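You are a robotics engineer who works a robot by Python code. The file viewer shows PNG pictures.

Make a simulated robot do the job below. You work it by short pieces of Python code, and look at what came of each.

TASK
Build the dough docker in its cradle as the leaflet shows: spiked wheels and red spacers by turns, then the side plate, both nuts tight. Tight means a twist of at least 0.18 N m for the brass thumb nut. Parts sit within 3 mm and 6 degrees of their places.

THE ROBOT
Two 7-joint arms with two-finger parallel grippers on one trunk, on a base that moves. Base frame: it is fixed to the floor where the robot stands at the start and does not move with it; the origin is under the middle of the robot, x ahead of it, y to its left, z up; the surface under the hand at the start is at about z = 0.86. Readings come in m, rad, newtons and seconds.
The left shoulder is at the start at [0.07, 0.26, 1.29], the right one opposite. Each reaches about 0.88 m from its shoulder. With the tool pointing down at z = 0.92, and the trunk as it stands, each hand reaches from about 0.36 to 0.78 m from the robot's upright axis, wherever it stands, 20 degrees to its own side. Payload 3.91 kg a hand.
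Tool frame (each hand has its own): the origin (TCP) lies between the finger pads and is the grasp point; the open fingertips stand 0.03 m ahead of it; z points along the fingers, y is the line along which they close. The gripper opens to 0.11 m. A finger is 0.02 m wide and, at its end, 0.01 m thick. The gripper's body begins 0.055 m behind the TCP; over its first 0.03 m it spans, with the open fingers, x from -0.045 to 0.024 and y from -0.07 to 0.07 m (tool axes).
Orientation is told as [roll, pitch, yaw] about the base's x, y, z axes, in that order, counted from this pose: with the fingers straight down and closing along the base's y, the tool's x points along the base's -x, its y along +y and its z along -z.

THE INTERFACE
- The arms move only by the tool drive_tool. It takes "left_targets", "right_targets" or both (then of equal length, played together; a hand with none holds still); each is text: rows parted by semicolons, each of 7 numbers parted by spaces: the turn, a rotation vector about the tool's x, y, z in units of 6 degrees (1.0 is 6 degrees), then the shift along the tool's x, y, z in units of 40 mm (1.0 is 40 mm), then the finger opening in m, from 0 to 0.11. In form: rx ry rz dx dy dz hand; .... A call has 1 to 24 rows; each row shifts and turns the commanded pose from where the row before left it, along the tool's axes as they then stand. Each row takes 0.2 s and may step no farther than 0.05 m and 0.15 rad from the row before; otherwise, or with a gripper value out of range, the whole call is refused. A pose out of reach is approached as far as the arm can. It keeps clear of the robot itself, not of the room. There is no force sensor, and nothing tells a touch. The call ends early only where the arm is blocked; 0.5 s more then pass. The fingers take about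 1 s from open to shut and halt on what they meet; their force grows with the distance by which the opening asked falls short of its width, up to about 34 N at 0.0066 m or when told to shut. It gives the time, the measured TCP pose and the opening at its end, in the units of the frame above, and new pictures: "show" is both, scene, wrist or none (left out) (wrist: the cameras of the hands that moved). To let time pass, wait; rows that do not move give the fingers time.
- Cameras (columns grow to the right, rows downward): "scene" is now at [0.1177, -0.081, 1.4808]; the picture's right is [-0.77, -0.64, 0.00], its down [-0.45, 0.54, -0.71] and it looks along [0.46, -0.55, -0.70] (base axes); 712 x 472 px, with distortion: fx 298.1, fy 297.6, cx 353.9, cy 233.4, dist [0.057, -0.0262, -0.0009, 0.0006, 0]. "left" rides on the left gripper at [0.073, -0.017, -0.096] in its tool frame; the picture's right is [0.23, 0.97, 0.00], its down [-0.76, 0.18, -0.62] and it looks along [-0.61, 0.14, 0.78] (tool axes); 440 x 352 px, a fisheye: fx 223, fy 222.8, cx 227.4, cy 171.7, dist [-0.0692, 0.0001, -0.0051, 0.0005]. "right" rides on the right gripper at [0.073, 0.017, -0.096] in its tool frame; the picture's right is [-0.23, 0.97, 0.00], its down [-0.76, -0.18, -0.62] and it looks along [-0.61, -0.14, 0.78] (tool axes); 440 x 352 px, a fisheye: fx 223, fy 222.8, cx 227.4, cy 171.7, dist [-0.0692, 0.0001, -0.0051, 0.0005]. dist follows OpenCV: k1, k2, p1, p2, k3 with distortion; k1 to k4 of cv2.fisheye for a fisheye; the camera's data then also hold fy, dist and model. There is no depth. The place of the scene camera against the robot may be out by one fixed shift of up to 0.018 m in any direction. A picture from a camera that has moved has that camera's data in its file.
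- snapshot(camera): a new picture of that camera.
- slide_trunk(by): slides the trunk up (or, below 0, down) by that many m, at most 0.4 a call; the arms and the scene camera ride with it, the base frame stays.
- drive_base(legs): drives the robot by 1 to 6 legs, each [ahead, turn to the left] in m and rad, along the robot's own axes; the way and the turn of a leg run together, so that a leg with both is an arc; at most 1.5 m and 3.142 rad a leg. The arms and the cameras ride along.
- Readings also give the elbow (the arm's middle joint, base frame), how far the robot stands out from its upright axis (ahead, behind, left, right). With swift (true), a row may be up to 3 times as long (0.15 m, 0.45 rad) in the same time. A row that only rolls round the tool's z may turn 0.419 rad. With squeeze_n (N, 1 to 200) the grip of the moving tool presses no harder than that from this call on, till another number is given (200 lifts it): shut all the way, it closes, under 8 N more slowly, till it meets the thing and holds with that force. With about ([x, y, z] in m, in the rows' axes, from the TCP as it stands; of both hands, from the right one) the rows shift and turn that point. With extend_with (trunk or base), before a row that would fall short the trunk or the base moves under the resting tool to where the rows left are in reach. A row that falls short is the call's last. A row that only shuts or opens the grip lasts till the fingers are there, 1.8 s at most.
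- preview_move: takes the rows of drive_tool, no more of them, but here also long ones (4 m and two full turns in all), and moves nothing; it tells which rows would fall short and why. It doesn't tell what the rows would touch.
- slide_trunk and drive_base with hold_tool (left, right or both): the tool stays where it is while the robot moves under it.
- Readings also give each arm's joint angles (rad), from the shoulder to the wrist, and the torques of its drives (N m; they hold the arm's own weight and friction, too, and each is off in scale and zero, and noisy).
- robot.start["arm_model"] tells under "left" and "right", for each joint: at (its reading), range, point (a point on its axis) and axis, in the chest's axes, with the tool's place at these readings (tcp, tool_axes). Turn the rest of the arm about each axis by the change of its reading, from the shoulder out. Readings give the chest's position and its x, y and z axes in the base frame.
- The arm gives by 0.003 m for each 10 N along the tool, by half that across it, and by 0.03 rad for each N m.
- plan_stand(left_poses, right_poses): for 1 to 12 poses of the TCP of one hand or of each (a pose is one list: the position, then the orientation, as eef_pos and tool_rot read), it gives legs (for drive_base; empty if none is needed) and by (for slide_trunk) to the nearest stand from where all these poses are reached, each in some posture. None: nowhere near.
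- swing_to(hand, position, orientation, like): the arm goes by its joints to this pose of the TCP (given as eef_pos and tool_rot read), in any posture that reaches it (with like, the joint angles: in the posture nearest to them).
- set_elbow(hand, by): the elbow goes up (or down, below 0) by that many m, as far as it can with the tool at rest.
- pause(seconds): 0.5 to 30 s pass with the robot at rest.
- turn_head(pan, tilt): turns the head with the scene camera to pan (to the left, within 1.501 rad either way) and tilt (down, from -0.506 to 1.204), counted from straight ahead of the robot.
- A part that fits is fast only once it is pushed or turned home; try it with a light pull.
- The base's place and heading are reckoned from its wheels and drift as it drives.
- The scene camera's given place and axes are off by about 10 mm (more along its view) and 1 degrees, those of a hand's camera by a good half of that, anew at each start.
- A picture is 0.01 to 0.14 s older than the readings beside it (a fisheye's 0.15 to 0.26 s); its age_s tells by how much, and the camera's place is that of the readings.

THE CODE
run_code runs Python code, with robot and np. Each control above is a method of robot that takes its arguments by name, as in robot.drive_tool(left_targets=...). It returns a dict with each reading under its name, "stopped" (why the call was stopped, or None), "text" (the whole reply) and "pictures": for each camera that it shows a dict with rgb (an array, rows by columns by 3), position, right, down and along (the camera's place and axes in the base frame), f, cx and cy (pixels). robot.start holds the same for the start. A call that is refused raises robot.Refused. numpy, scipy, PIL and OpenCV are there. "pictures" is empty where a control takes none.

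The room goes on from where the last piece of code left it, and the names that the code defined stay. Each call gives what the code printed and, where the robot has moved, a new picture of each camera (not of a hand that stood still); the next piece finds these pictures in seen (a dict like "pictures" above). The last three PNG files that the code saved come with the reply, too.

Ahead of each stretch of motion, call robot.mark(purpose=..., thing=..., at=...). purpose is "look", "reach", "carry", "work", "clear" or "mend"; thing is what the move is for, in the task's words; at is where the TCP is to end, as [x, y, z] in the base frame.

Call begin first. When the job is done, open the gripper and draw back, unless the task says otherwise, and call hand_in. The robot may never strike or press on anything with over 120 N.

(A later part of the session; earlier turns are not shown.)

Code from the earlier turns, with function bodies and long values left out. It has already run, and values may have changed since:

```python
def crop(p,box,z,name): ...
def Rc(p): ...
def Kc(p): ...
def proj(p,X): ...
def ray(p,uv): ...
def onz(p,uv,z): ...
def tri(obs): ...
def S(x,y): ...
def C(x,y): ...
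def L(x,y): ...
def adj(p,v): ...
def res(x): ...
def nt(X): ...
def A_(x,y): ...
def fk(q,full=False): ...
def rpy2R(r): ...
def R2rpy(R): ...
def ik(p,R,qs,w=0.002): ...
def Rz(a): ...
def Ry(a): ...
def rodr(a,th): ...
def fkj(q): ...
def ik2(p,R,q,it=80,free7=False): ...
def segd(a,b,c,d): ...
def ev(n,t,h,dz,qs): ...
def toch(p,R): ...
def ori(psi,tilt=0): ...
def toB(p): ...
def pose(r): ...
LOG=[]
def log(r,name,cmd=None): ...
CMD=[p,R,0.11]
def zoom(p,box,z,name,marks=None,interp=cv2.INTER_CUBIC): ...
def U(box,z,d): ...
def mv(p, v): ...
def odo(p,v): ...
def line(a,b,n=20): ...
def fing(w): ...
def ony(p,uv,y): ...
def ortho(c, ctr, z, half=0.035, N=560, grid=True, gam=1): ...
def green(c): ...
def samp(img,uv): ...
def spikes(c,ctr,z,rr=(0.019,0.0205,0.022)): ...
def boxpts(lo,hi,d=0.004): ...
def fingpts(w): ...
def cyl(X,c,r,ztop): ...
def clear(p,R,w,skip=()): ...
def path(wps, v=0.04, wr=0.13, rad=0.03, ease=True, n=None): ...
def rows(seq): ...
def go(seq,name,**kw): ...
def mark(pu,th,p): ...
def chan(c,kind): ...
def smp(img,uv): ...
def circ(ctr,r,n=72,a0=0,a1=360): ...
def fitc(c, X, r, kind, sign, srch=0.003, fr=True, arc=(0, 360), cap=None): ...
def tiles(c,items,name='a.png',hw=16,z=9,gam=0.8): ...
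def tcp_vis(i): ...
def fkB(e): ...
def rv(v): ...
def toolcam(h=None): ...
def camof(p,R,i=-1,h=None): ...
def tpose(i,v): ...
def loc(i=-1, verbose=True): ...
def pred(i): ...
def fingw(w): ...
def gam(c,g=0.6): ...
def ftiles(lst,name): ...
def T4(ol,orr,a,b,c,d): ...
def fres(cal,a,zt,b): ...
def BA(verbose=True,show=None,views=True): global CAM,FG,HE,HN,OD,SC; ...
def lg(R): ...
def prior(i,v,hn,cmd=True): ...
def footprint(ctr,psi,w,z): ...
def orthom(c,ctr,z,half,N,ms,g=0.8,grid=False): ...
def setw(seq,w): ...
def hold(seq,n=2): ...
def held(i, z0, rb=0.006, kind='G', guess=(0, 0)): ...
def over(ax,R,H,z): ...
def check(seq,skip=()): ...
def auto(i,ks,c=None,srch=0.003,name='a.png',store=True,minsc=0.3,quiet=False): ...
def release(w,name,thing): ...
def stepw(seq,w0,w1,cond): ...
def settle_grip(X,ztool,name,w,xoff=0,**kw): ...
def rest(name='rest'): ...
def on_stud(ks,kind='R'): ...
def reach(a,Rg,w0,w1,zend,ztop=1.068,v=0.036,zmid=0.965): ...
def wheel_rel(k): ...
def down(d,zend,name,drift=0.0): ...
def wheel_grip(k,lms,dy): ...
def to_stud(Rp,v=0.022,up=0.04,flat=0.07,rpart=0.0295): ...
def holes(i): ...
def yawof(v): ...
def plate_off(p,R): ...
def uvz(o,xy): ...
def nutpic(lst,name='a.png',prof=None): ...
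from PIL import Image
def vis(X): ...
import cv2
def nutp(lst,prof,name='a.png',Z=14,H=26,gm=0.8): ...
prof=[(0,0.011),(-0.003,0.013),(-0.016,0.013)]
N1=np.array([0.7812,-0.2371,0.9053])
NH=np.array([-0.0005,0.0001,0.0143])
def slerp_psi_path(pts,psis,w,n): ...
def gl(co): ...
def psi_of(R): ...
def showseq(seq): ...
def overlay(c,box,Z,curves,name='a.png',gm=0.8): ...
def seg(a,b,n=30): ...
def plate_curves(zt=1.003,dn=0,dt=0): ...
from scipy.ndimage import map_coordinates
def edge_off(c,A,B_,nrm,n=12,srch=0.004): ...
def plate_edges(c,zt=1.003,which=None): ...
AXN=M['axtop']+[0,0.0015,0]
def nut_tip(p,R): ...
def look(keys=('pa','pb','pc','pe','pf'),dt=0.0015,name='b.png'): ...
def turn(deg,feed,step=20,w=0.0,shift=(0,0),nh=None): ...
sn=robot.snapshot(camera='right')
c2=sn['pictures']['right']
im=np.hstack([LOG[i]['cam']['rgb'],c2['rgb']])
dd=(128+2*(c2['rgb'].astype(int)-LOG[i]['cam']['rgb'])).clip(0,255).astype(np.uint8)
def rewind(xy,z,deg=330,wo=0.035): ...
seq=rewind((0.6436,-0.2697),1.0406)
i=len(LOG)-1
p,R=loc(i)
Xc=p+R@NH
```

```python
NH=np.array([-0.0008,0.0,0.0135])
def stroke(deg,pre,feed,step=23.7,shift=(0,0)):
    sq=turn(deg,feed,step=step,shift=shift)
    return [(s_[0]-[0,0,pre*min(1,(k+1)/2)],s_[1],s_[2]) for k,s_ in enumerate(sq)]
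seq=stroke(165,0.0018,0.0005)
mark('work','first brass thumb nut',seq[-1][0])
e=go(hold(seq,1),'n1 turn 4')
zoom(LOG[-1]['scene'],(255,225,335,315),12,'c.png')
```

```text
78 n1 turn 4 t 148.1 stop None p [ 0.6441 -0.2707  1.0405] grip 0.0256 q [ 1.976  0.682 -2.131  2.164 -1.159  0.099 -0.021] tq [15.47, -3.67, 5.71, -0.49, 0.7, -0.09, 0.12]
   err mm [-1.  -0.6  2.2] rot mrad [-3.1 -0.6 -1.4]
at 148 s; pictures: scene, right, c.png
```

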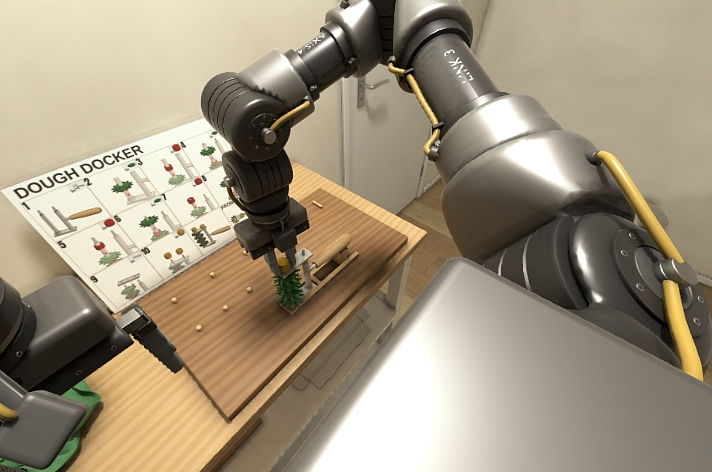

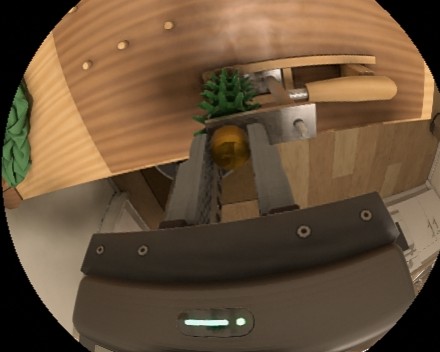

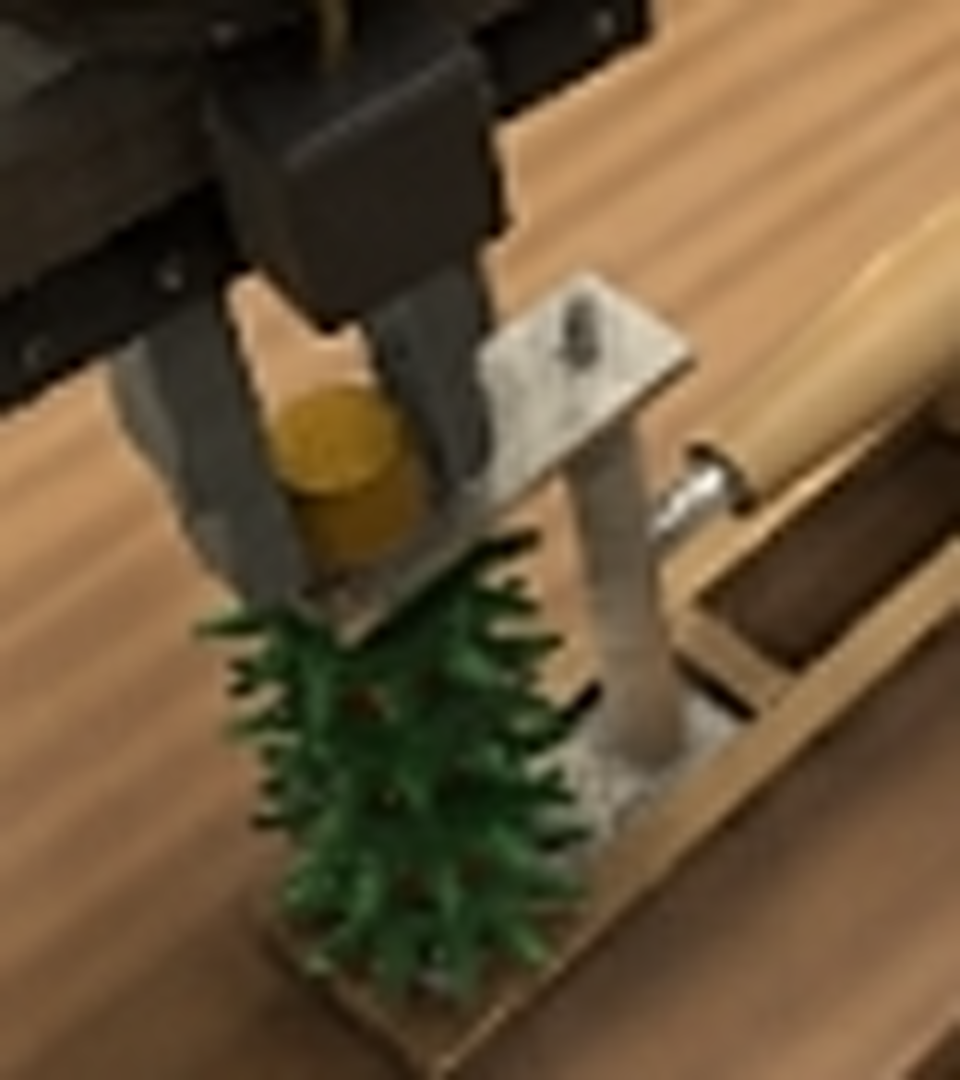

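```python
seq=stroke(165,0.0,0.0005)
mark('work','first brass thumb nut',seq[-1][0])
e=go(hold(seq,3),'n1 turn 5')
i=len(LOG)-1
zoom(LOG[-1]['scene'],(255,225,335,315),12,'c.png')
auto(i,['pb','pc','pf'],None,0.003,'a.png')
p,R=loc(i)
print(fkB(LOG[i])[0])
plate_edges(CAM[i],which=['-n','+n','-t'])
overlay(CAM[i],(130,85,290,185),8,plate_curves(dt=0.0015),'b.png');
```

```text
79 n1 turn 5 t 150.1 stop None p [ 0.6451 -0.2711  1.0397] grip 0.0256 q [ 1.92   0.71  -2.033  2.168 -1.237  0.087  2.855] tq [14.86, -2.65, 5.01, 0.15, 0.56, 0.16, 0.11]
   err mm [ 1.6 -1.   1.9] rot mrad [-3.5 -3.5 -0.6]
pb [ 1.3 -0.6] r4.8 q0.57 | pc [ 1.5 -0.6] r4.6 q0.62 | pf [ 2.5 -1. ] r4.4 q0.51 | 
loc 79 [ 0.644  -0.2693  1.039 ] vs cmd [ 0.4  0.8  1.2 -3.4 -2.8 -1.4] {'pb': [-0.0, 0.0], 'pc': [0.1, -0.1], 'pf': [-0.0, -0.3]}
[ 0.6441 -0.2689  1.0402]
-n [ 0.   0.4  0.1  0.4 -0.1  0.3  0.   2.1  2.1  1.9  2.3  1.8]
+n [-1.3 -0.9 -0.4 -0.7  3.8 -1.7  3.5  0.7 -1.7 -2.   0.5  0.1]
-t [-2.1 -2.3 -2.  -2.1 -2.3 -1.9 -2.  -1.6 -1.7 -1.8 -1.5 -1.7]
at 150 s; pictures: scene, right, c.png, a.png, b.png
```

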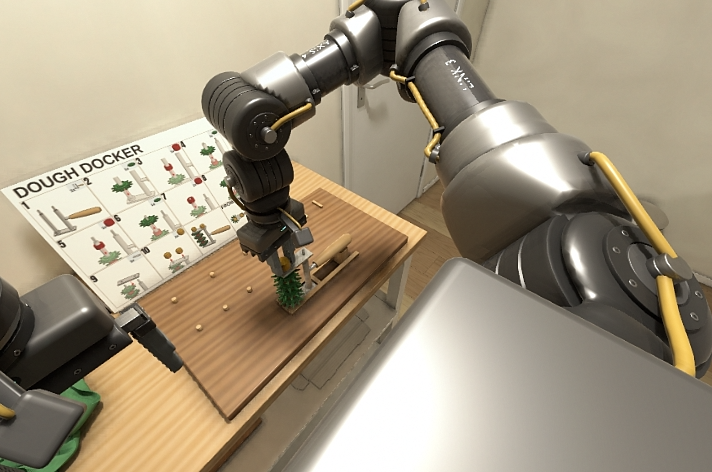

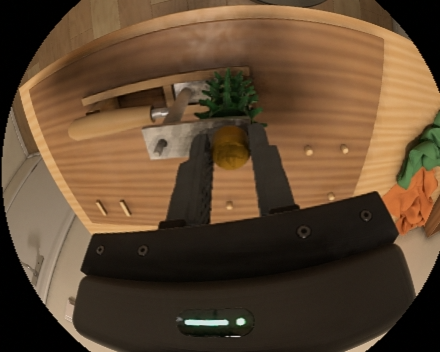

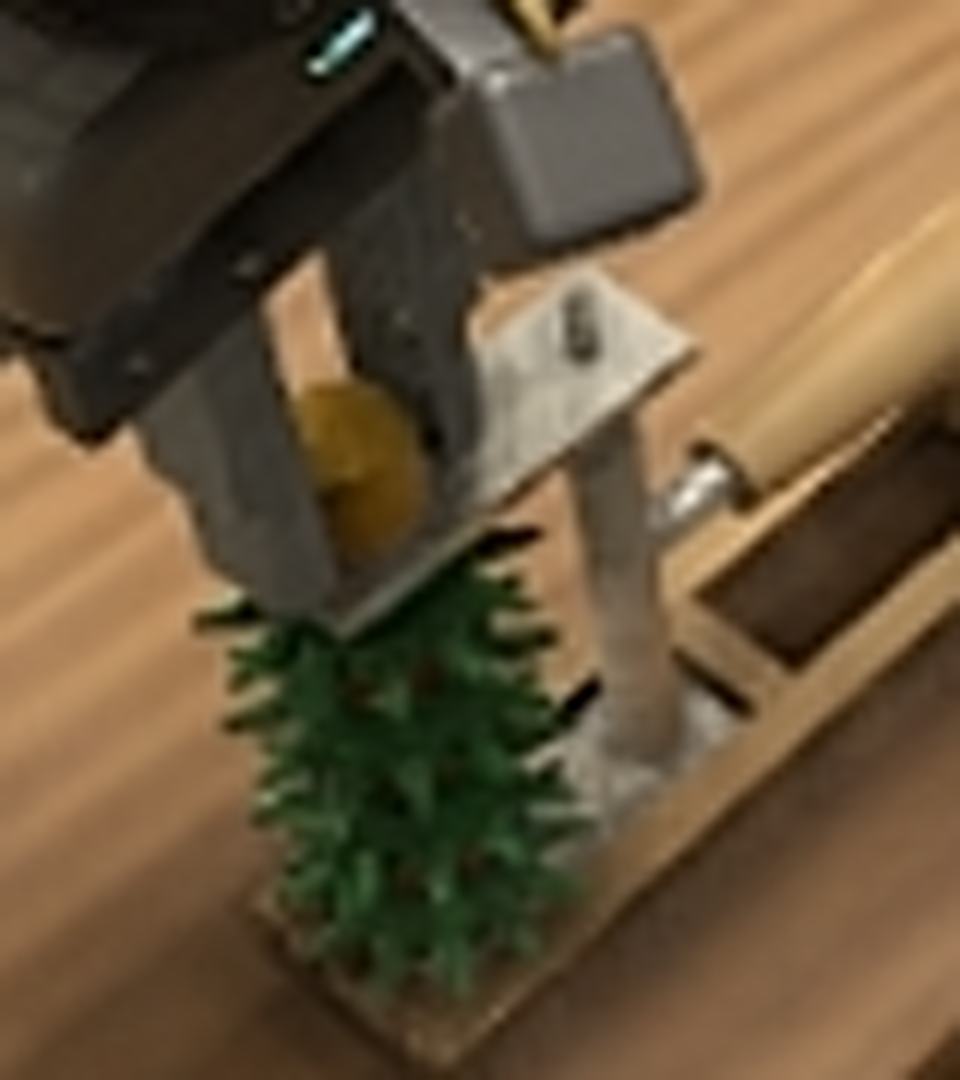

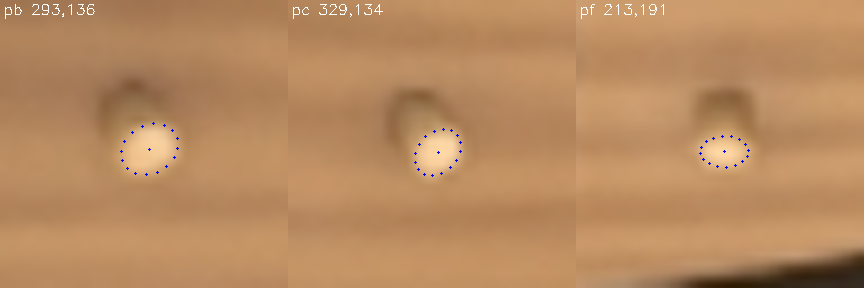

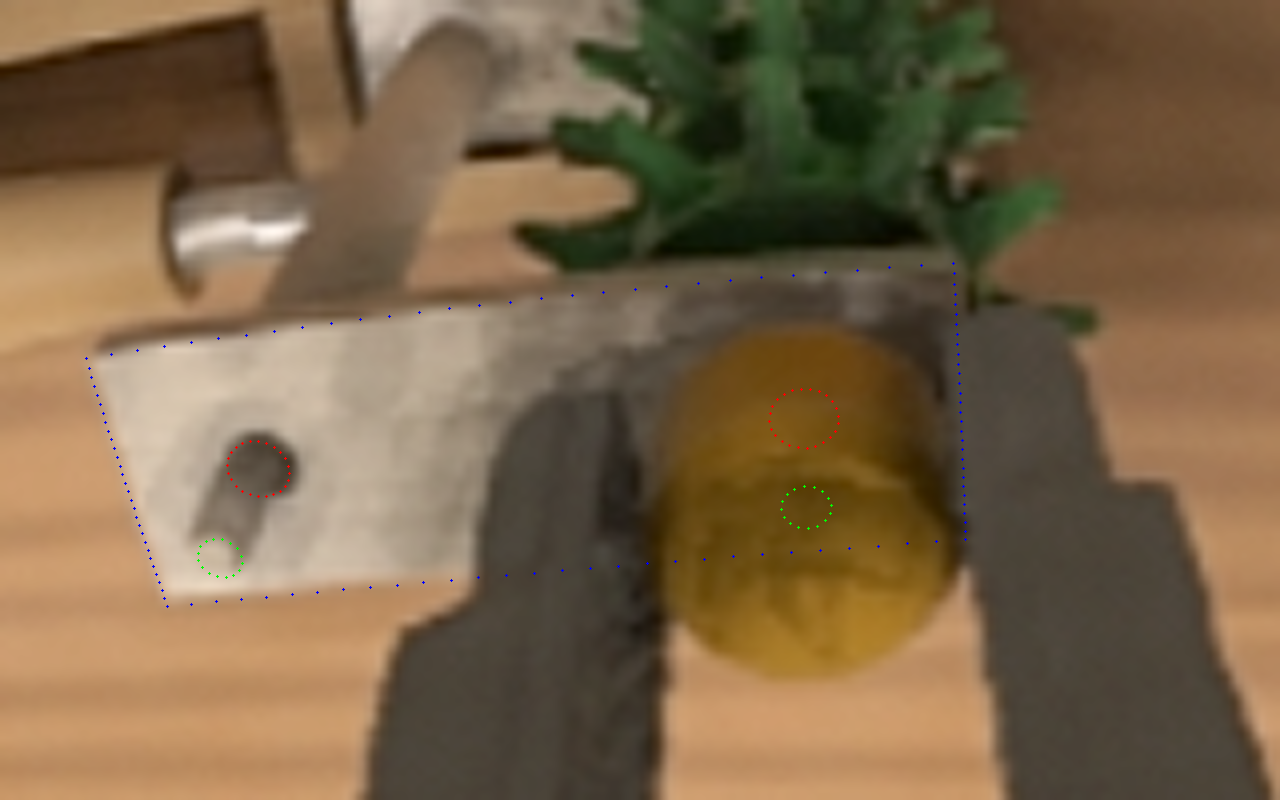

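```python
print(p+R@np.array([NH[0],NH[1],0.025]))
seq=rewind((0.6440,-0.2697),1.0400)
mark('work','first brass thumb nut',seq[-1][0])
e=go(seq,'n1 regrip 2')
i=len(LOG)-1
auto(i,['pa','pb','pc','pe'],None,0.003,'a.png')
p,R=loc(i)
plate_edges(CAM[i],which=['-n','+t','-t'])
def crops(ks,key,box,Z,name):
    x0,y0,x1,y1=box; t_=[]
    for k in ks:
        im=cv2.resize((255*(LOG[k][key]['rgb'][y0:y1,x0:x1]/255.)**0.8).astype(np.uint8),None,fx=Z,fy=Z,interpolation=cv2.INTER_CUBIC)
        for yy in range(0,im.shape[0],5*Z): im[yy,::4]=(0,0,255)
        t_.append(im)
    Image.fromarray(np.hstack(t_)).save(name)
crops([72,77,i],'scene',(270,243,300,288),16,'b.png')
crops([77,i],'cam',(195,100,265,178),10,'c.png')
```

```text
[ 0.6448 -0.2693  1.014 ]
80 n1 regrip 2 t 154.9 stop None p [ 0.6434 -0.2695  1.0402] grip 0.0256 q [ 2.026  0.665 -2.206  2.176 -1.094  0.106 -2.896] tq [17.45, -2.48, 5.79, -1.2, -0.15, 0.04, 0.11]
   err mm [-0.6  0.2  0.2] rot mrad [ 0.9 -0.4 -1. ]
pa [ 0.4 -0.2] r4.5 q0.60 | pb [-0.1  0.1] r4.7 q0.59 | pc [-0.1  0.1] r4.7 q0.64 | pe [1.  0.1] r4.9 q0.58 | 
loc 80 [ 0.6437 -0.2692  1.0403] vs cmd [-0.3  0.5  0.3  0.1 -0.5 -0. ] {'pa': [0.1, -0.2], 'pb': [0.0, 0.2], 'pc': [0.0, 0.2], 'pe': [-0.1, -0.3]}
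-n [-0.8 -0.5 -0.6 -0.2 -0.4 -0.8  1.7  1.   1.4  1.2  1.   0.9]
+t [ 2.7  3.   2.6  2.3  2.2  4.  -1.8 -1.4 -1.9 -2.3 -3.4 -0.8]
-t [-1.4 -1.4 -1.1 -1.4 -1.3 -2.1 -2.5 -1.1 -2.  -1.9  0.2  2.6]
at 155 s; pictures: scene, right, a.png, b.png, c.png
```

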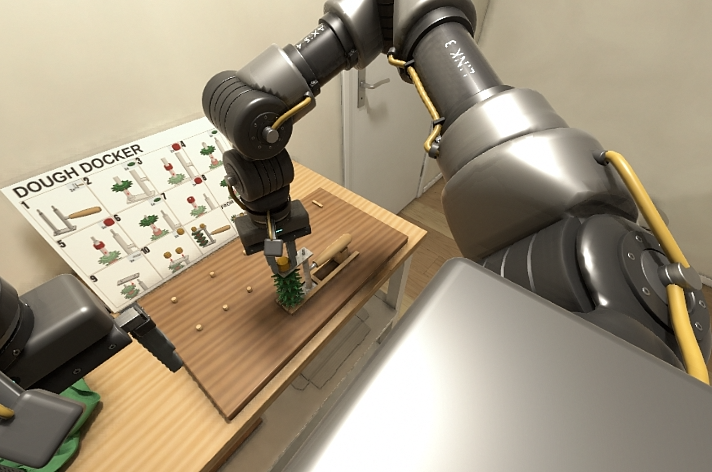

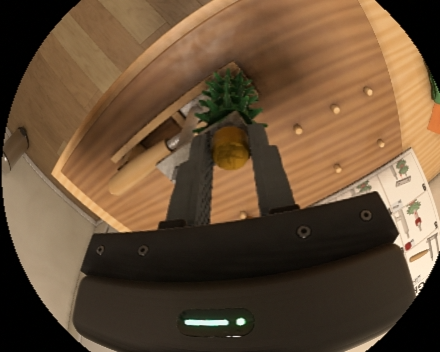

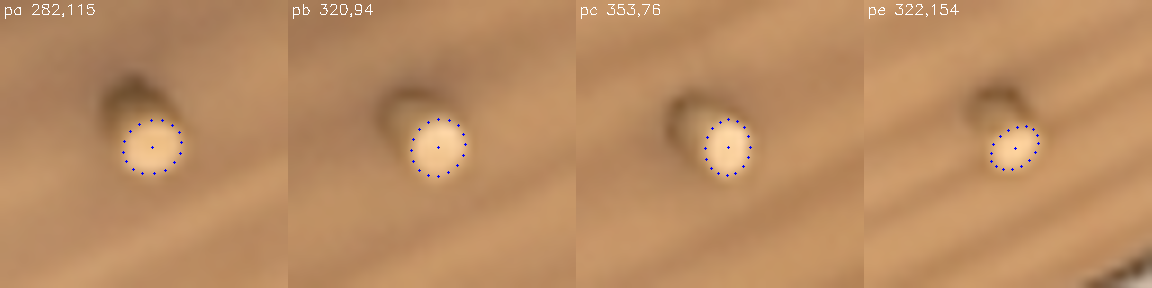

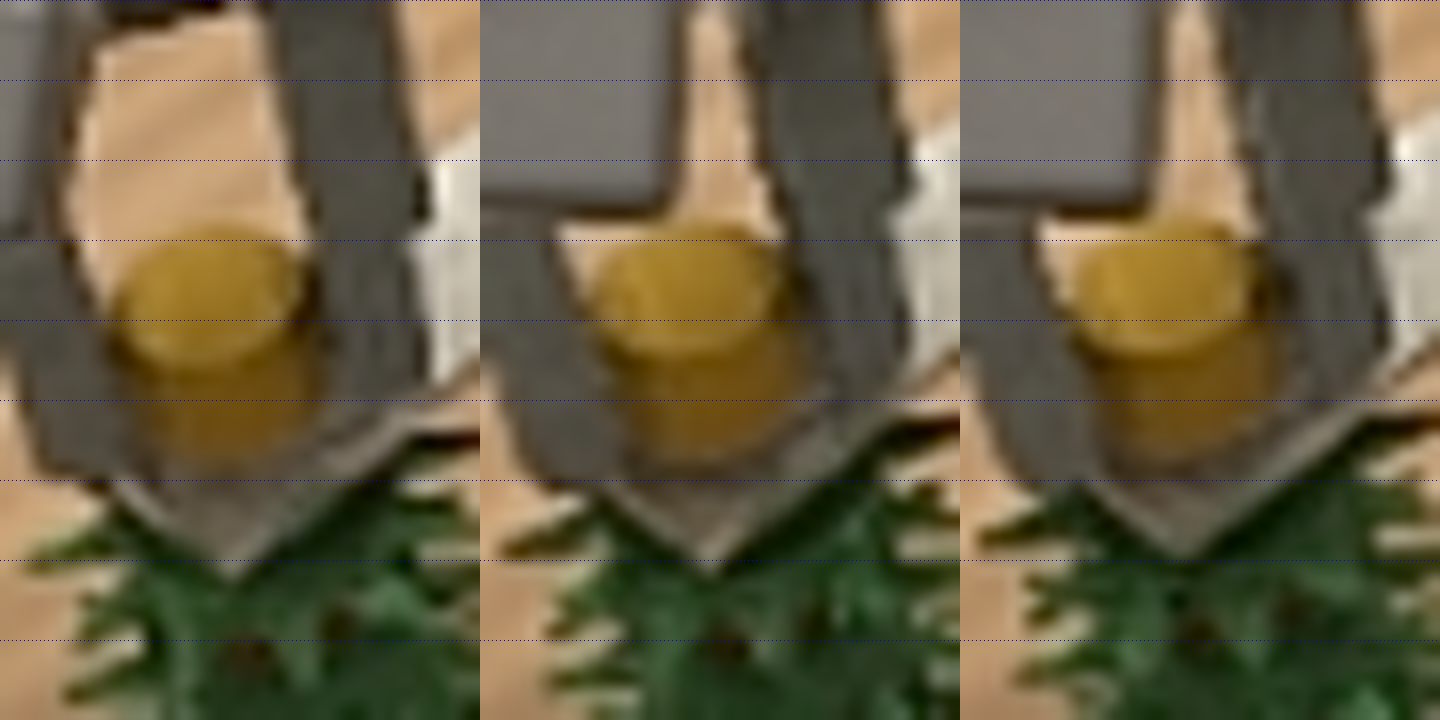

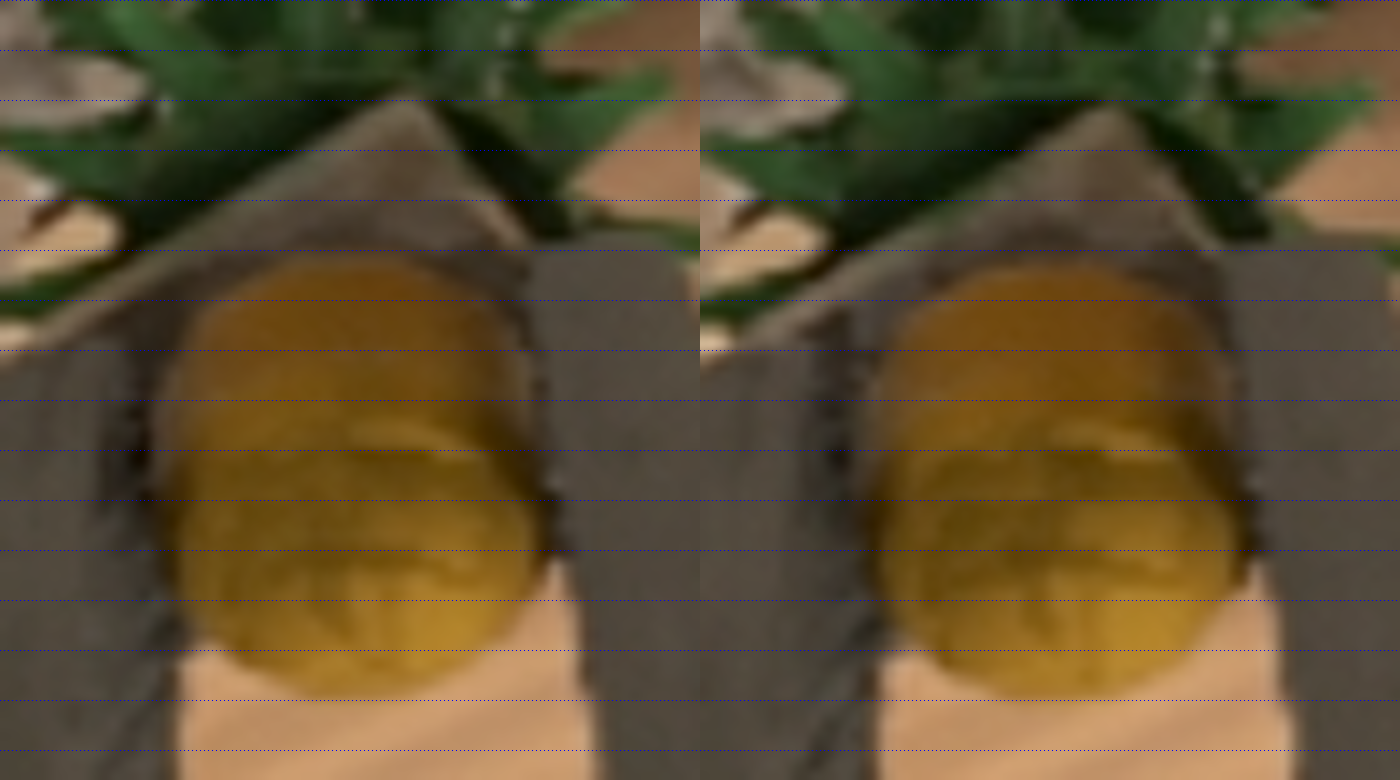

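```python
tg_=CMD[0]+[0,0,0.0035]
mark('work','first brass thumb nut',tg_)
e=go(hold([(tg_,CMD[1],0.0)],3),'n1 pull')
i=len(LOG)-1
auto(i,['pa','pb','pc','pe'],None,0.003,'a.png')
p,R=loc(i)
plate_edges(CAM[i],which=['-n','+t','-t'])
crops([i-1,i],'scene',(265,243,325,313),12,'b.png')
crops([i-1,i],'cam',(150,60,270,185),6,'c.png')
```

```text
81 n1 pull t 155.8 stop None p [ 0.6438 -0.2696  1.0411] grip 0.0256 q [ 2.028  0.667 -2.204  2.173 -1.096  0.112 -2.899] tq [20.03, -3.01, 6.82, -1.4, -0.19, -0.06, 0.09]
   err mm [-0.2  0.1 -2.4] rot mrad [ 3.  2. -1.]
pa [1.6 0.3] r4.6 q0.59 | pb [1.6 0.9] r4.8 q0.57 | pc [1.7 1.2] r4.8 q0.63 | pe [2.9 0.5] r4.9 q0.58 | 
loc 81 [ 0.6437 -0.2695  1.0409] vs cmd [-0.3  0.2 -2.6  3.3  2.3 -1. ] {'pa': [0.1, -0.1], 'pb': [-0.1, 0.1], 'pc': [-0.1, -0.0], 'pe': [-0.1, -0.3]}
-n [-0.5 -0.2 -0.2 -0.2 -0.4 -0.6  1.8  0.9  1.2  1.1  0.6  0.9]
+t [ 2.4  2.5  2.3  2.2  1.8  2.1 -2.2 -2.1 -2.3 -2.8  1.6 -0.9]
-t [-0.9 -0.9 -0.9 -0.8 -1.  -1.9 -1.3 -0.3  1.5 -2.   0.3 -2.5]
at 156 s; pictures: scene, a.png, b.png, c.png
```

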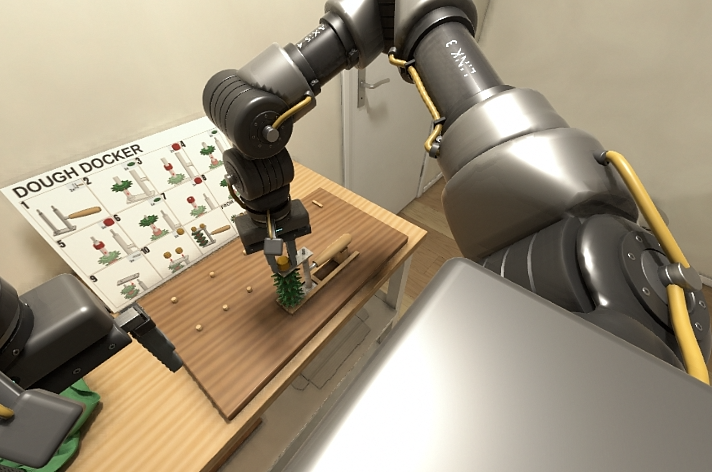

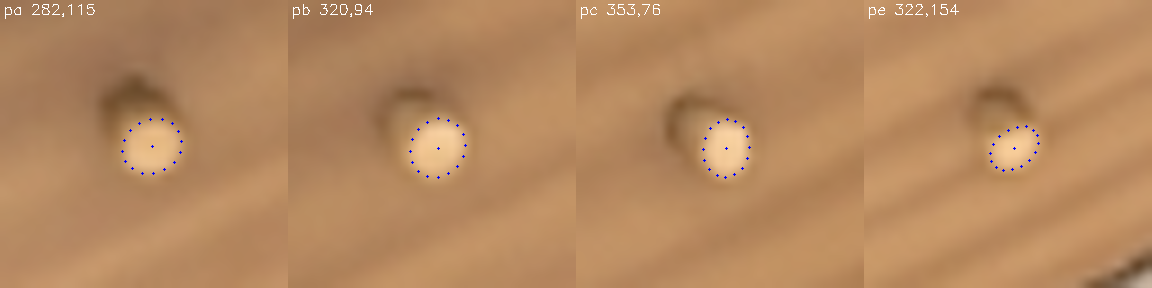

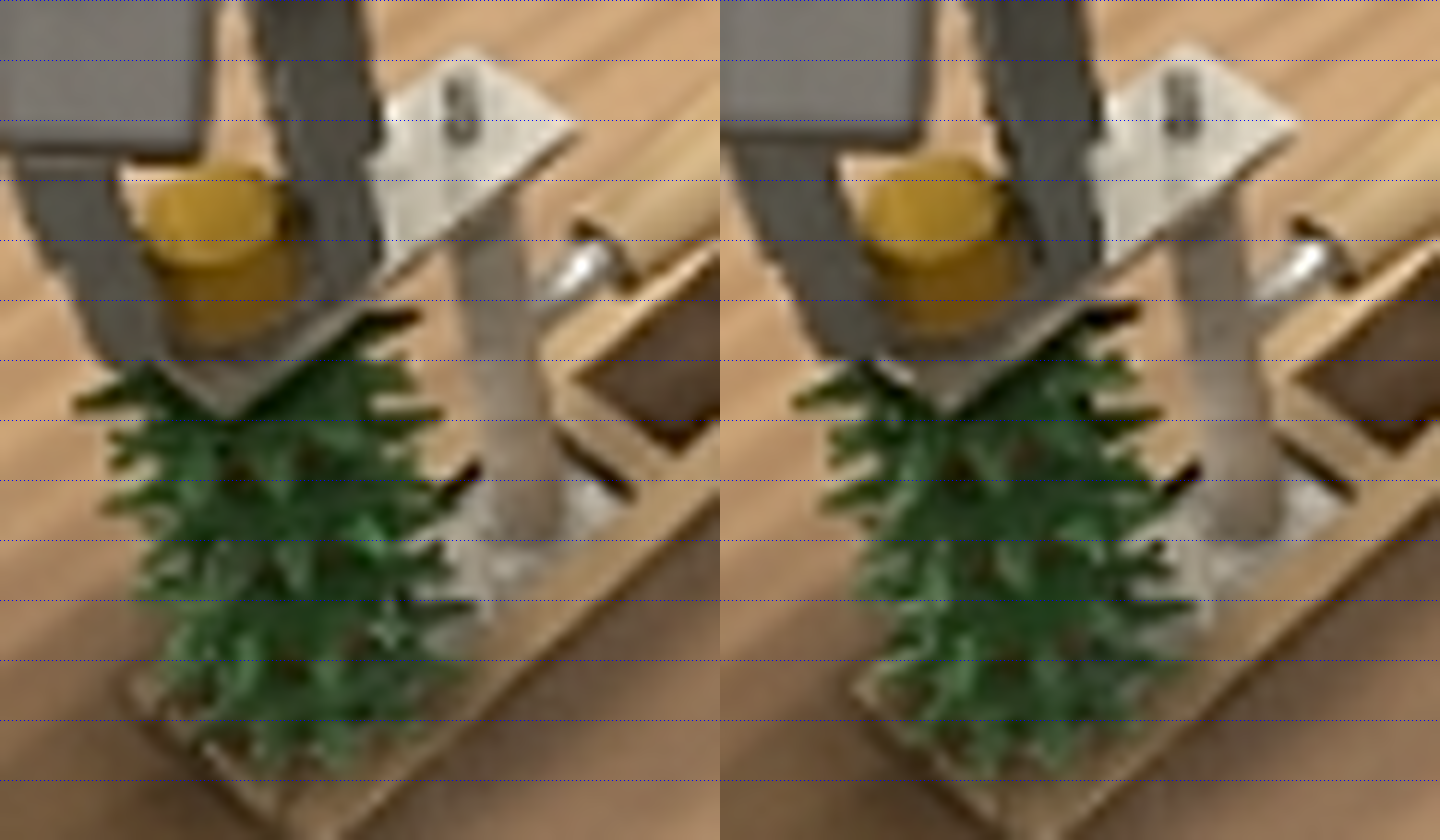

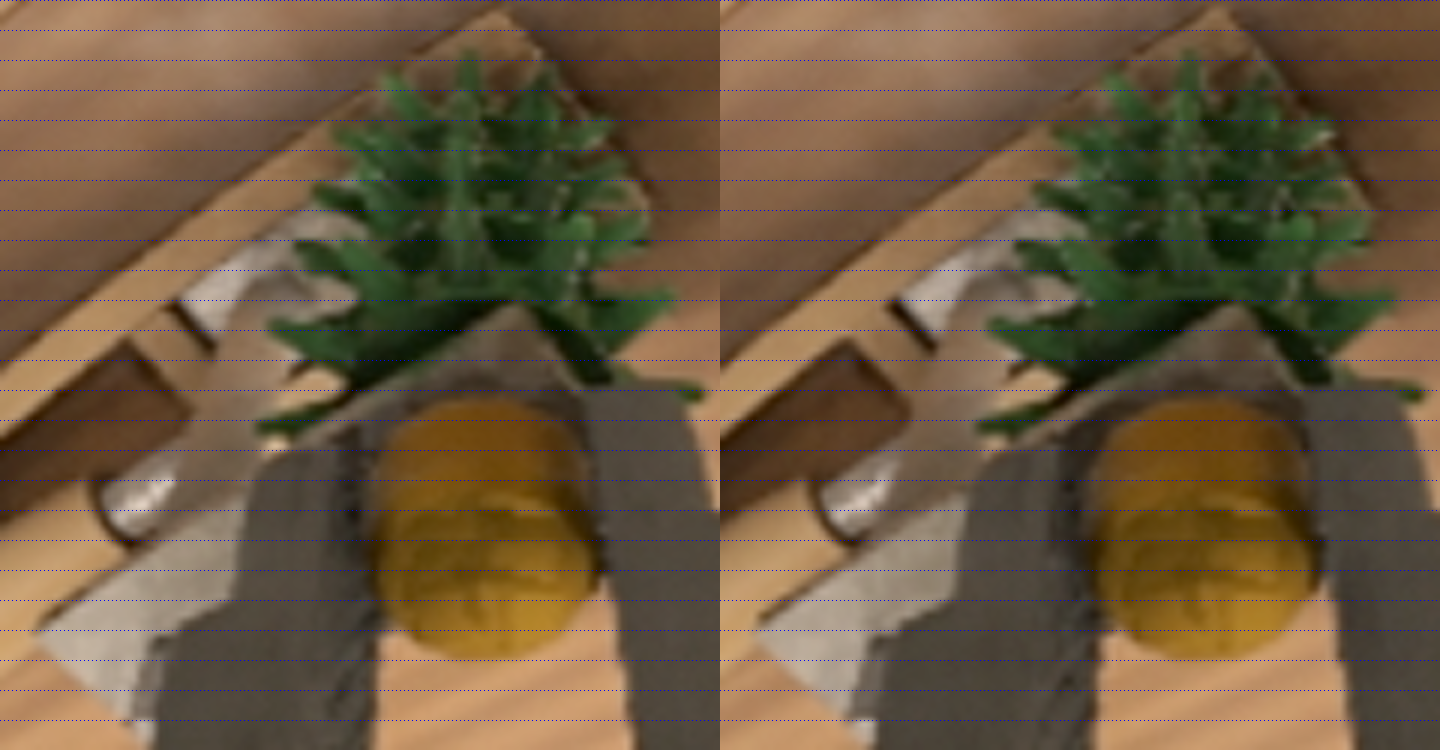

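```python
seq=stroke(165,0.0035+0.0016,0.0005)
mark('work','first brass thumb nut',seq[-1][0])
e=go(hold(seq,1),'n1 turn 6')
zoom(LOG[-1]['scene'],(255,225,335,315),12,'c.png')
```

```text
Traceback (most recent call last):
  File "code132", line 3, in <module>
    e=go(hold(seq,1),'n1 turn 6')
  File "code19", line 62, in go
    r=robot.drive_tool(right_targets=rows(seq),**kw)
Refused: row 1 steps farther than a row can; nothing moved
at 156 s; pictures: scene
```

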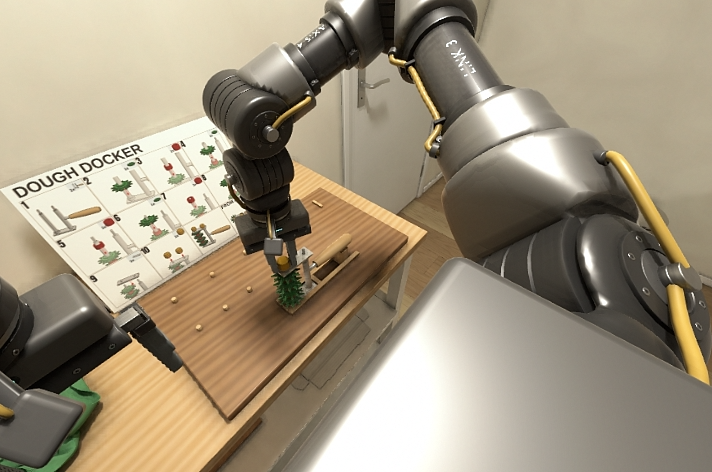

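```python
sq=stroke(165,0.0016,0.0005)
seq=[(CMD[0]-[0,0,0.0035],CMD[1],0.0)]+[(s_[0]-[0,0,0.0035],s_[1],s_[2]) for s_ in sq]
mark('work','first brass thumb nut',seq[-1][0])
e=go(hold(seq,1),'n1 turn 6')
zoom(LOG[-1]['scene'],(255,225,335,315),12,'c.png')
```

```text
82 n1 turn 6 t 157.9 stop None p [ 0.6456 -0.2707  1.0403] grip 0.0256 q [ 1.97   0.688 -2.122  2.161 -1.166  0.098 -0.028] tq [14.65, -3.08, 4.95, -0.38, 0.3, 0.05, 0.11]
   err mm [ 0.1 -0.6  2.4] rot mrad [-0.9  1.1 -1.4]
at 158 s; pictures: scene, right, c.png
```

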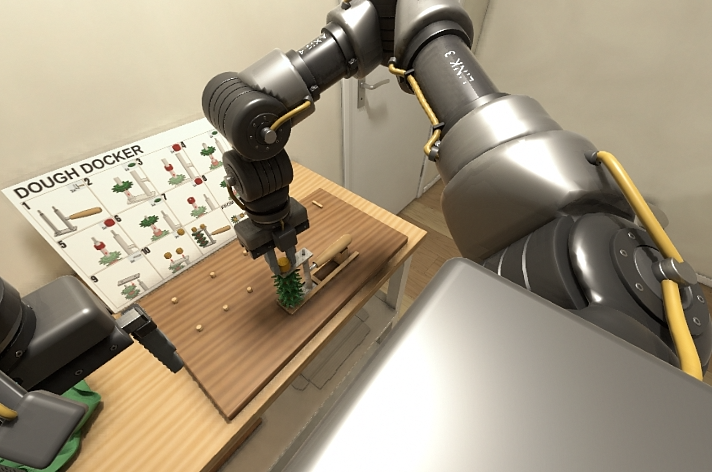

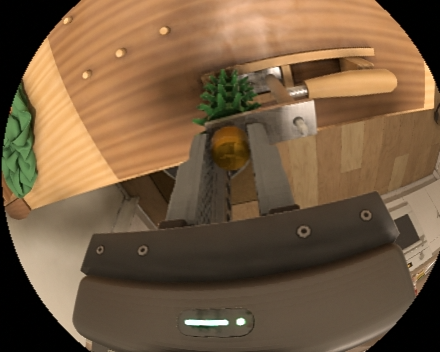

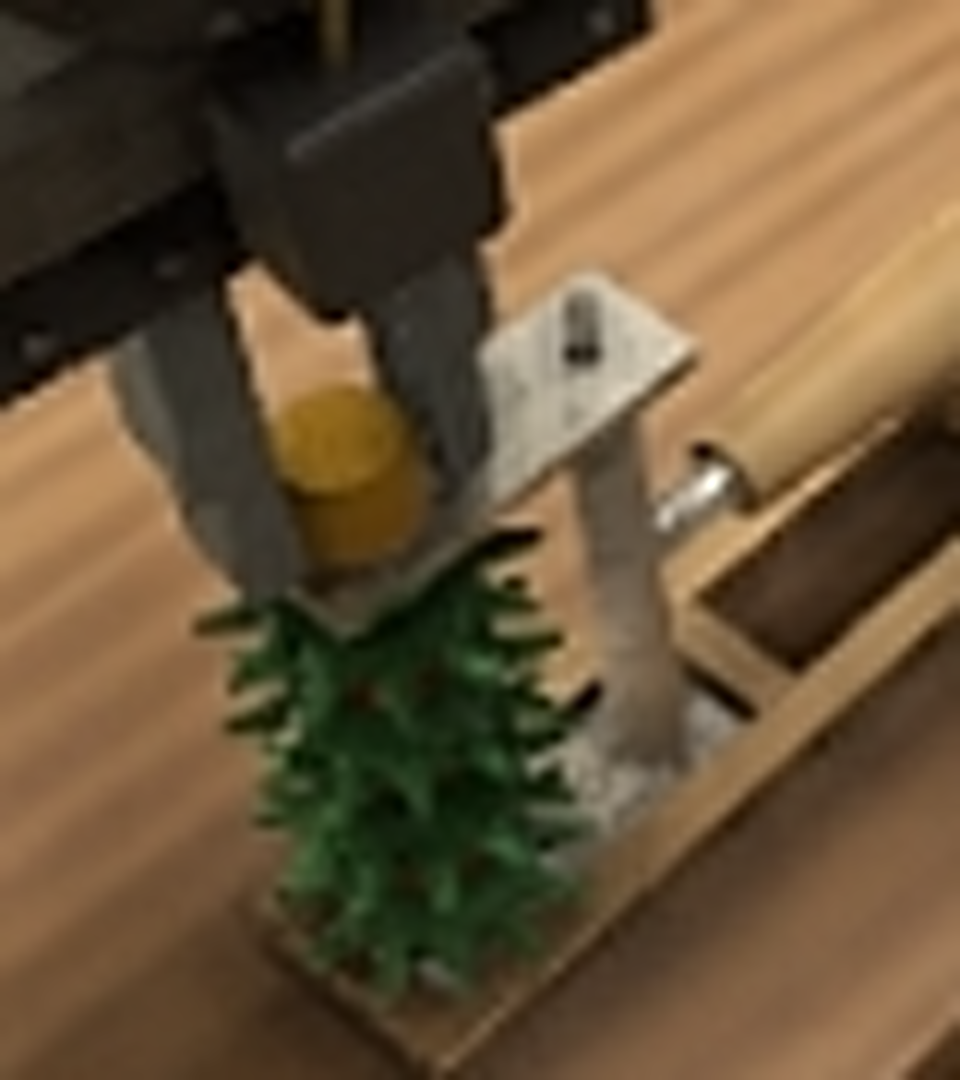

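```python
def nutcrops(ks,name,Z=9,box=(205,118,257,174),per=3):
    x0,y0,x1,y1=box; t_=[]
    for k in ks:
        a_=LOG[k]['cam']['rgb'][y0:y1,x0:x1].astype(float)
        g_=(a_[...,0]-a_[...,2])/(a_.sum(2)+20)
        im=cv2.resize((255*(a_/a_.max())**0.7).astype(np.uint8),None,fx=Z,fy=Z,interpolation=cv2.INTER_LANCZOS4)
        cv2.putText(im,str(k),(5,20),0,0.7,(255,255,255),2); t_.append(im)
    while len(t_)%per: t_.append(t_[0]*0)
    Image.fromarray(np.vstack([np.hstack(t_[k:k+per]) for k in range(0,len(t_),per)])).save(name)
nutcrops([72,73,74,76,77,78],'a.png')
nutcrops([77,78,79,80,81,82],'b.png')
```

```text
at 158 s; pictures: a.png, b.png
```

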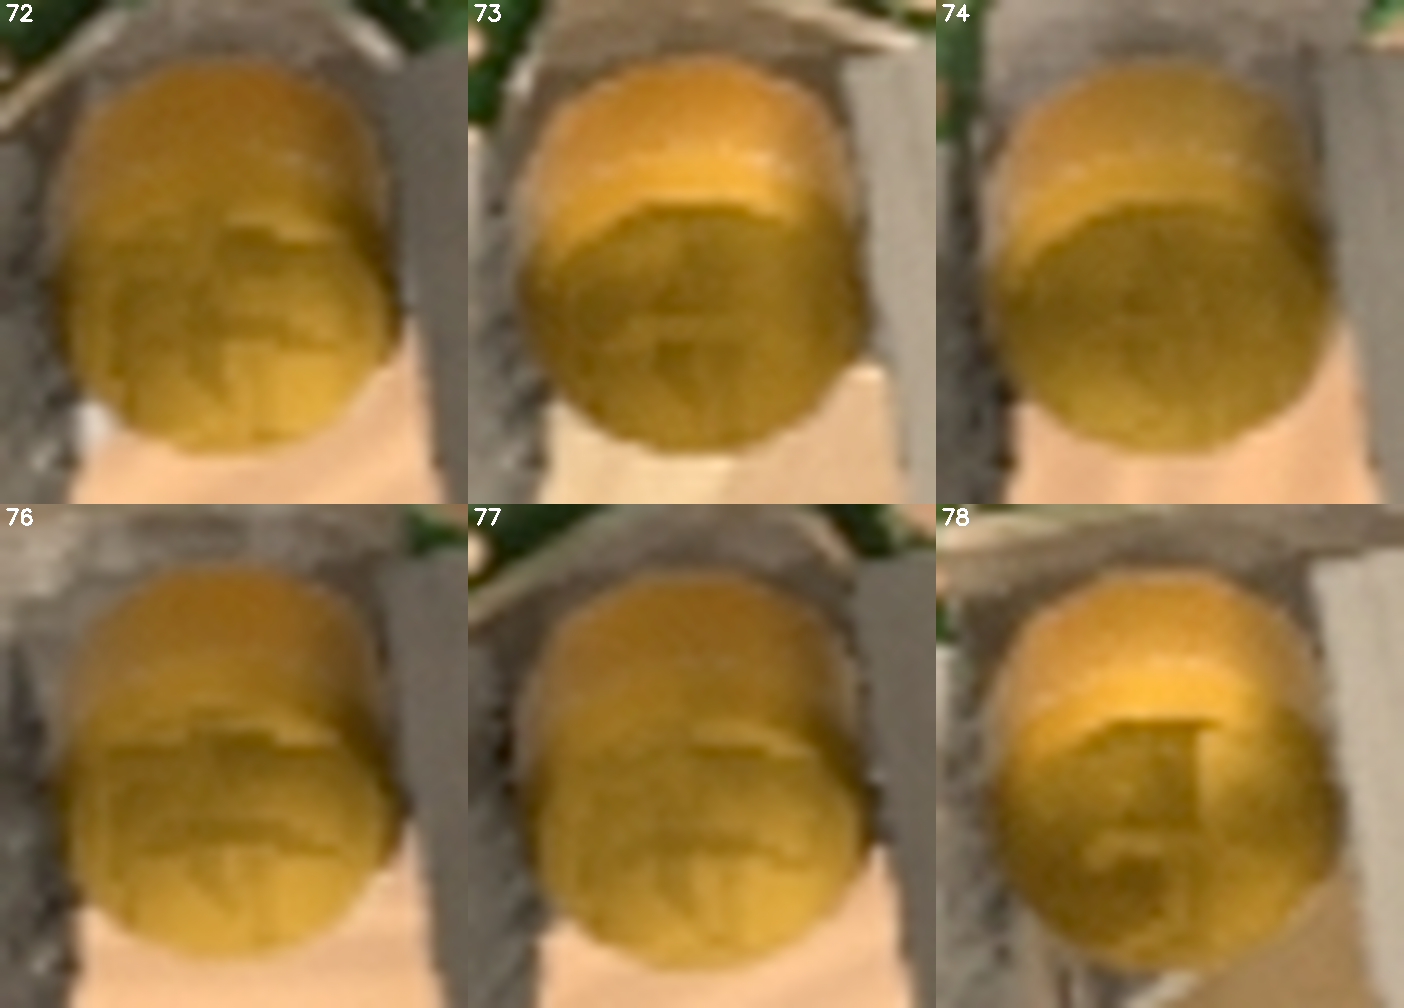

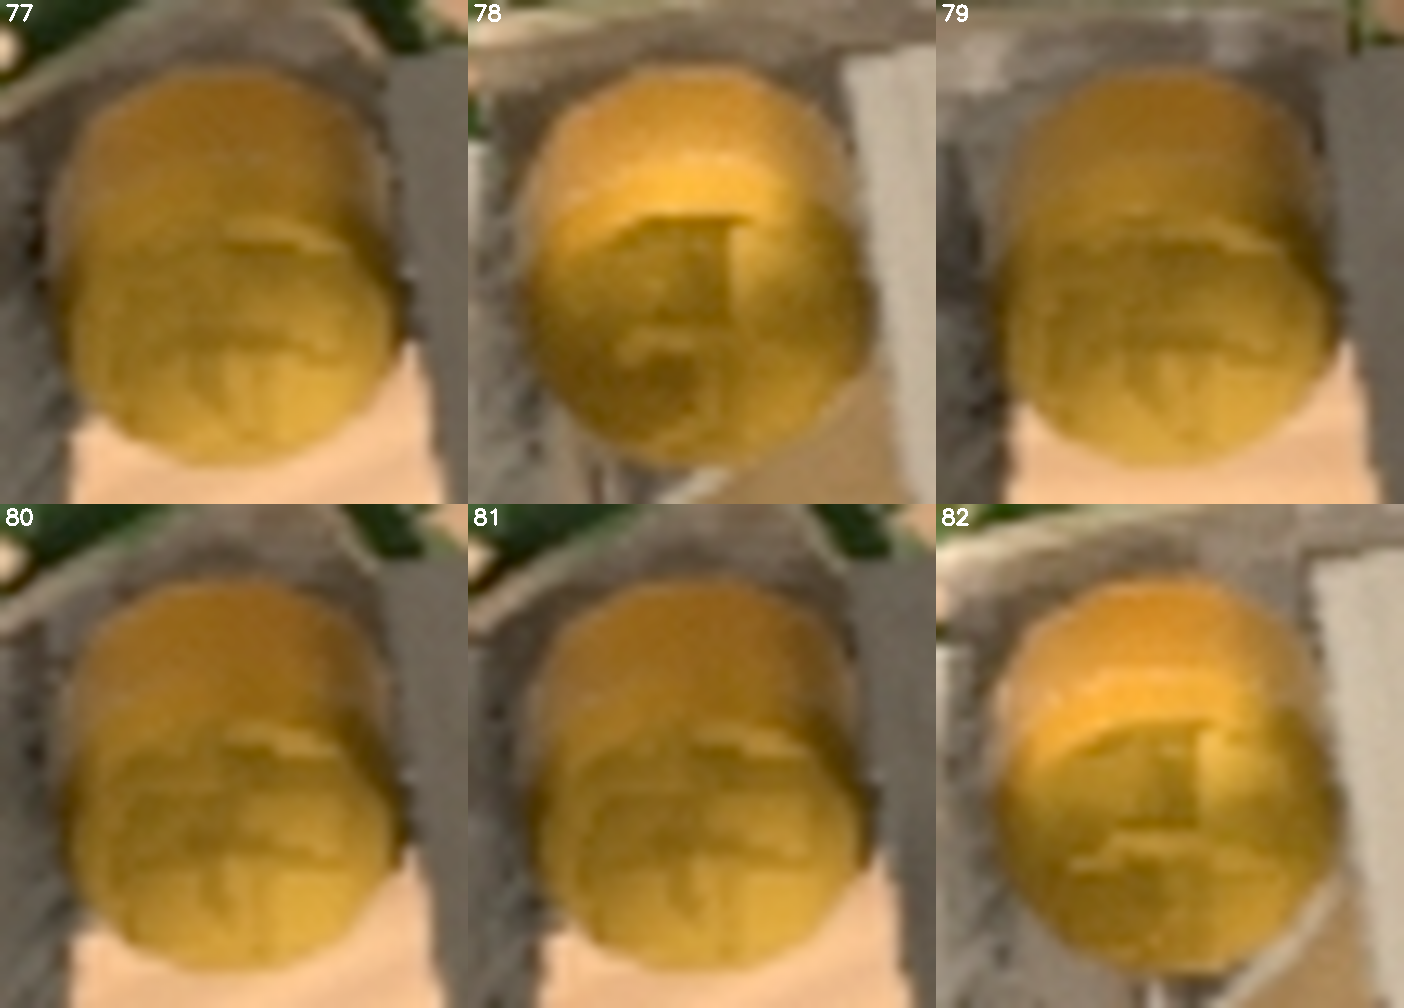

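```python
from scipy.optimize import least_squares
from scipy.ndimage import gaussian_filter
def reg(ka,kb,key,box,x0=(0,0)):
    A=gaussian_filter(LOG[ka][key]['rgb'].astype(float),(0.6,0.6,0)); B_=gaussian_filter(LOG[kb][key]['rgb'].astype(float),(0.6,0.6,0))
    xs,ys=np.meshgrid(np.arange(box[0],box[2]),np.arange(box[1],box[3]))
    a_=A[ys,xs]
    def res_(v):
        b_=np.stack([map_coordinates(B_[...,ch],[ys+v[1],xs+v[0]],order=3) for ch in range(3)],-1)
        return (b_*v[2]+v[3]-a_).ravel()
    r_=least_squares(res_,[x0[0],x0[1],1,0],loss='soft_l1',f_scale=5,diff_step=None,x_scale=[1,1,.1,10])
    return np.round(r_.x[:2],2)
PB={'cradle':(305,280,335,300),'pegs':(218,280,256,312),'post+plate':(299,246,315,262),'ferrule':(308,258,322,272),'nut':(278,258,288,268),'corner':(279,273,290,281)}
for ka,kb in [(80,81),(77,80),(78,82),(76,79),(72,77),(72,78),(72,82)]:
    print(ka,kb,{k:reg(ka,kb,'scene',b_).tolist() for k,b_ in PB.items()})
```

```text
80 81 {'cradle': [-0.02, 0.0], 'pegs': [-0.07, 0.07], 'post+plate': [0.06, -0.33], 'ferrule': [0.11, -0.14], 'nut': [-0.12, -0.47], 'corner': [0.27, -0.48]}
77 80 {'cradle': [-0.04, -0.27], 'pegs': [-0.11, -0.31], 'post+plate': [-0.07, -0.38], 'ferrule': [-0.06, -0.31], 'nut': [-0.04, -0.17], 'corner': [-0.37, -0.57]}
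78 82 {'cradle': [0.13, -0.08], 'pegs': [0.11, -0.14], 'post+plate': [0.27, -0.12], 'ferrule': [0.3, -0.17], 'nut': [0.13, -0.1], 'corner': [-0.25, -0.46]}
76 79 {'cradle': [-0.07, -0.22], 'pegs': [-0.07, -0.25], 'post+plate': [-0.04, -0.28], 'ferrule': [0.02, -0.26], 'nut': [0.01, -0.25], 'corner': [0.03, -0.23]}
72 77 {'cradle': [0.03, -0.39], 'pegs': [-0.08, -0.48], 'post+plate': [-0.04, -0.65], 'ferrule': [0.02, -0.5], 'nut': [0.07, -0.46], 'corner': [-0.25, -0.38]}
72 78 {'cradle': [-0.14, -0.22], 'pegs': [-0.23, -0.25], 'post+plate': [-0.28, -0.39], 'ferrule': [-0.24, -0.23], 'nut': [-0.02, 0.25], 'corner': [-0.33, -0.11]}
72 82 {'cradle': [-0.01, -0.29], 'pegs': [-0.13, -0.37], 'post+plate': [-0.03, -0.49], 'ferrule': [0.09, -0.39], 'nut': [0.16, 0.11], 'corner': [-0.68, -0.57]}
at 158 s; pictures: none, as the robot has not moved
```

```python
seq=stroke(165,0.0,0.0003)
mark('work','first brass thumb nut',seq[-1][0])
e=go(hold(seq,3),'n1 turn 7')
i=len(LOG)-1
auto(i,['pb','pc','pf'],None,0.003,'a.png')
p,R=loc(i)
print(fkB(LOG[i])[0])
plate_edges(CAM[i],which=['-n','+n','-t'])
for ka,kb in [(76,i),(79,i)]:
    print(ka,kb,{k:reg(ka,kb,'scene',b_).tolist() for k,b_ in PB.items()})
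crops([76,79,i],'cam',(135,95,275,185),3,'b.png')
nutcrops([76,79,i],'c.png')
```

```text
83 n1 turn 7 t 160.1 stop None p [ 0.644  -0.2701  1.0392] grip 0.0256 q [ 1.909  0.716 -2.023  2.168 -1.244  0.084  2.85 ] tq [15.98, -1.93, 5.91, -0.44, 0.32, -0.29, 0.1]
   err mm [ 0.1 -0.   1.6] rot mrad [-3.7 -2.5  0.4]
pb [ 0.1 -0.5] r4.8 q0.52 | pc [ 0.6 -0.7] r4.8 q0.63 | pf [ 1.1 -1.3] r4.4 q0.52 | 
loc 83 [ 0.6437 -0.2695  1.0388] vs cmd [-0.3  0.6  1.2 -2.1 -2.5  0.9] {'pb': [-0.1, 0.2], 'pc': [0.1, -0.1], 'pf': [0.3, -0.3]}
[ 0.6433 -0.2697  1.0384]
-n [ 0.2 -0.1  0.4 -0.4  0.2 -0.5  0.1  1.6  1.8  1.2  1.8  1. ]
+n [-0.3 -1.1 -0.6 -0.1  3.4 -1.6  3.  -0.2 -0.6 -0.4  1.7 -3.1]
-t [-2.2 -2.  -1.9 -2.  -1.7 -1.7 -1.9 -1.5 -1.6 -1.6 -1.6 -1.6]
76 83 {'cradle': [0.06, 0.06], 'pegs': [0.1, 0.03], 'post+plate': [0.0, -0.04], 'ferrule': [0.13, 0.0], 'nut': [0.41, 0.2], 'corner': [0.13, -0.38]}
79 83 {'cradle': [0.16, 0.26], 'pegs': [0.18, 0.28], 'post+plate': [0.05, 0.28], 'ferrule': [0.16, 0.26], 'nut': [0.41, 0.44], 'corner': [0.05, -0.03]}
at 160 s; pictures: scene, right, a.png, b.png, c.png
```

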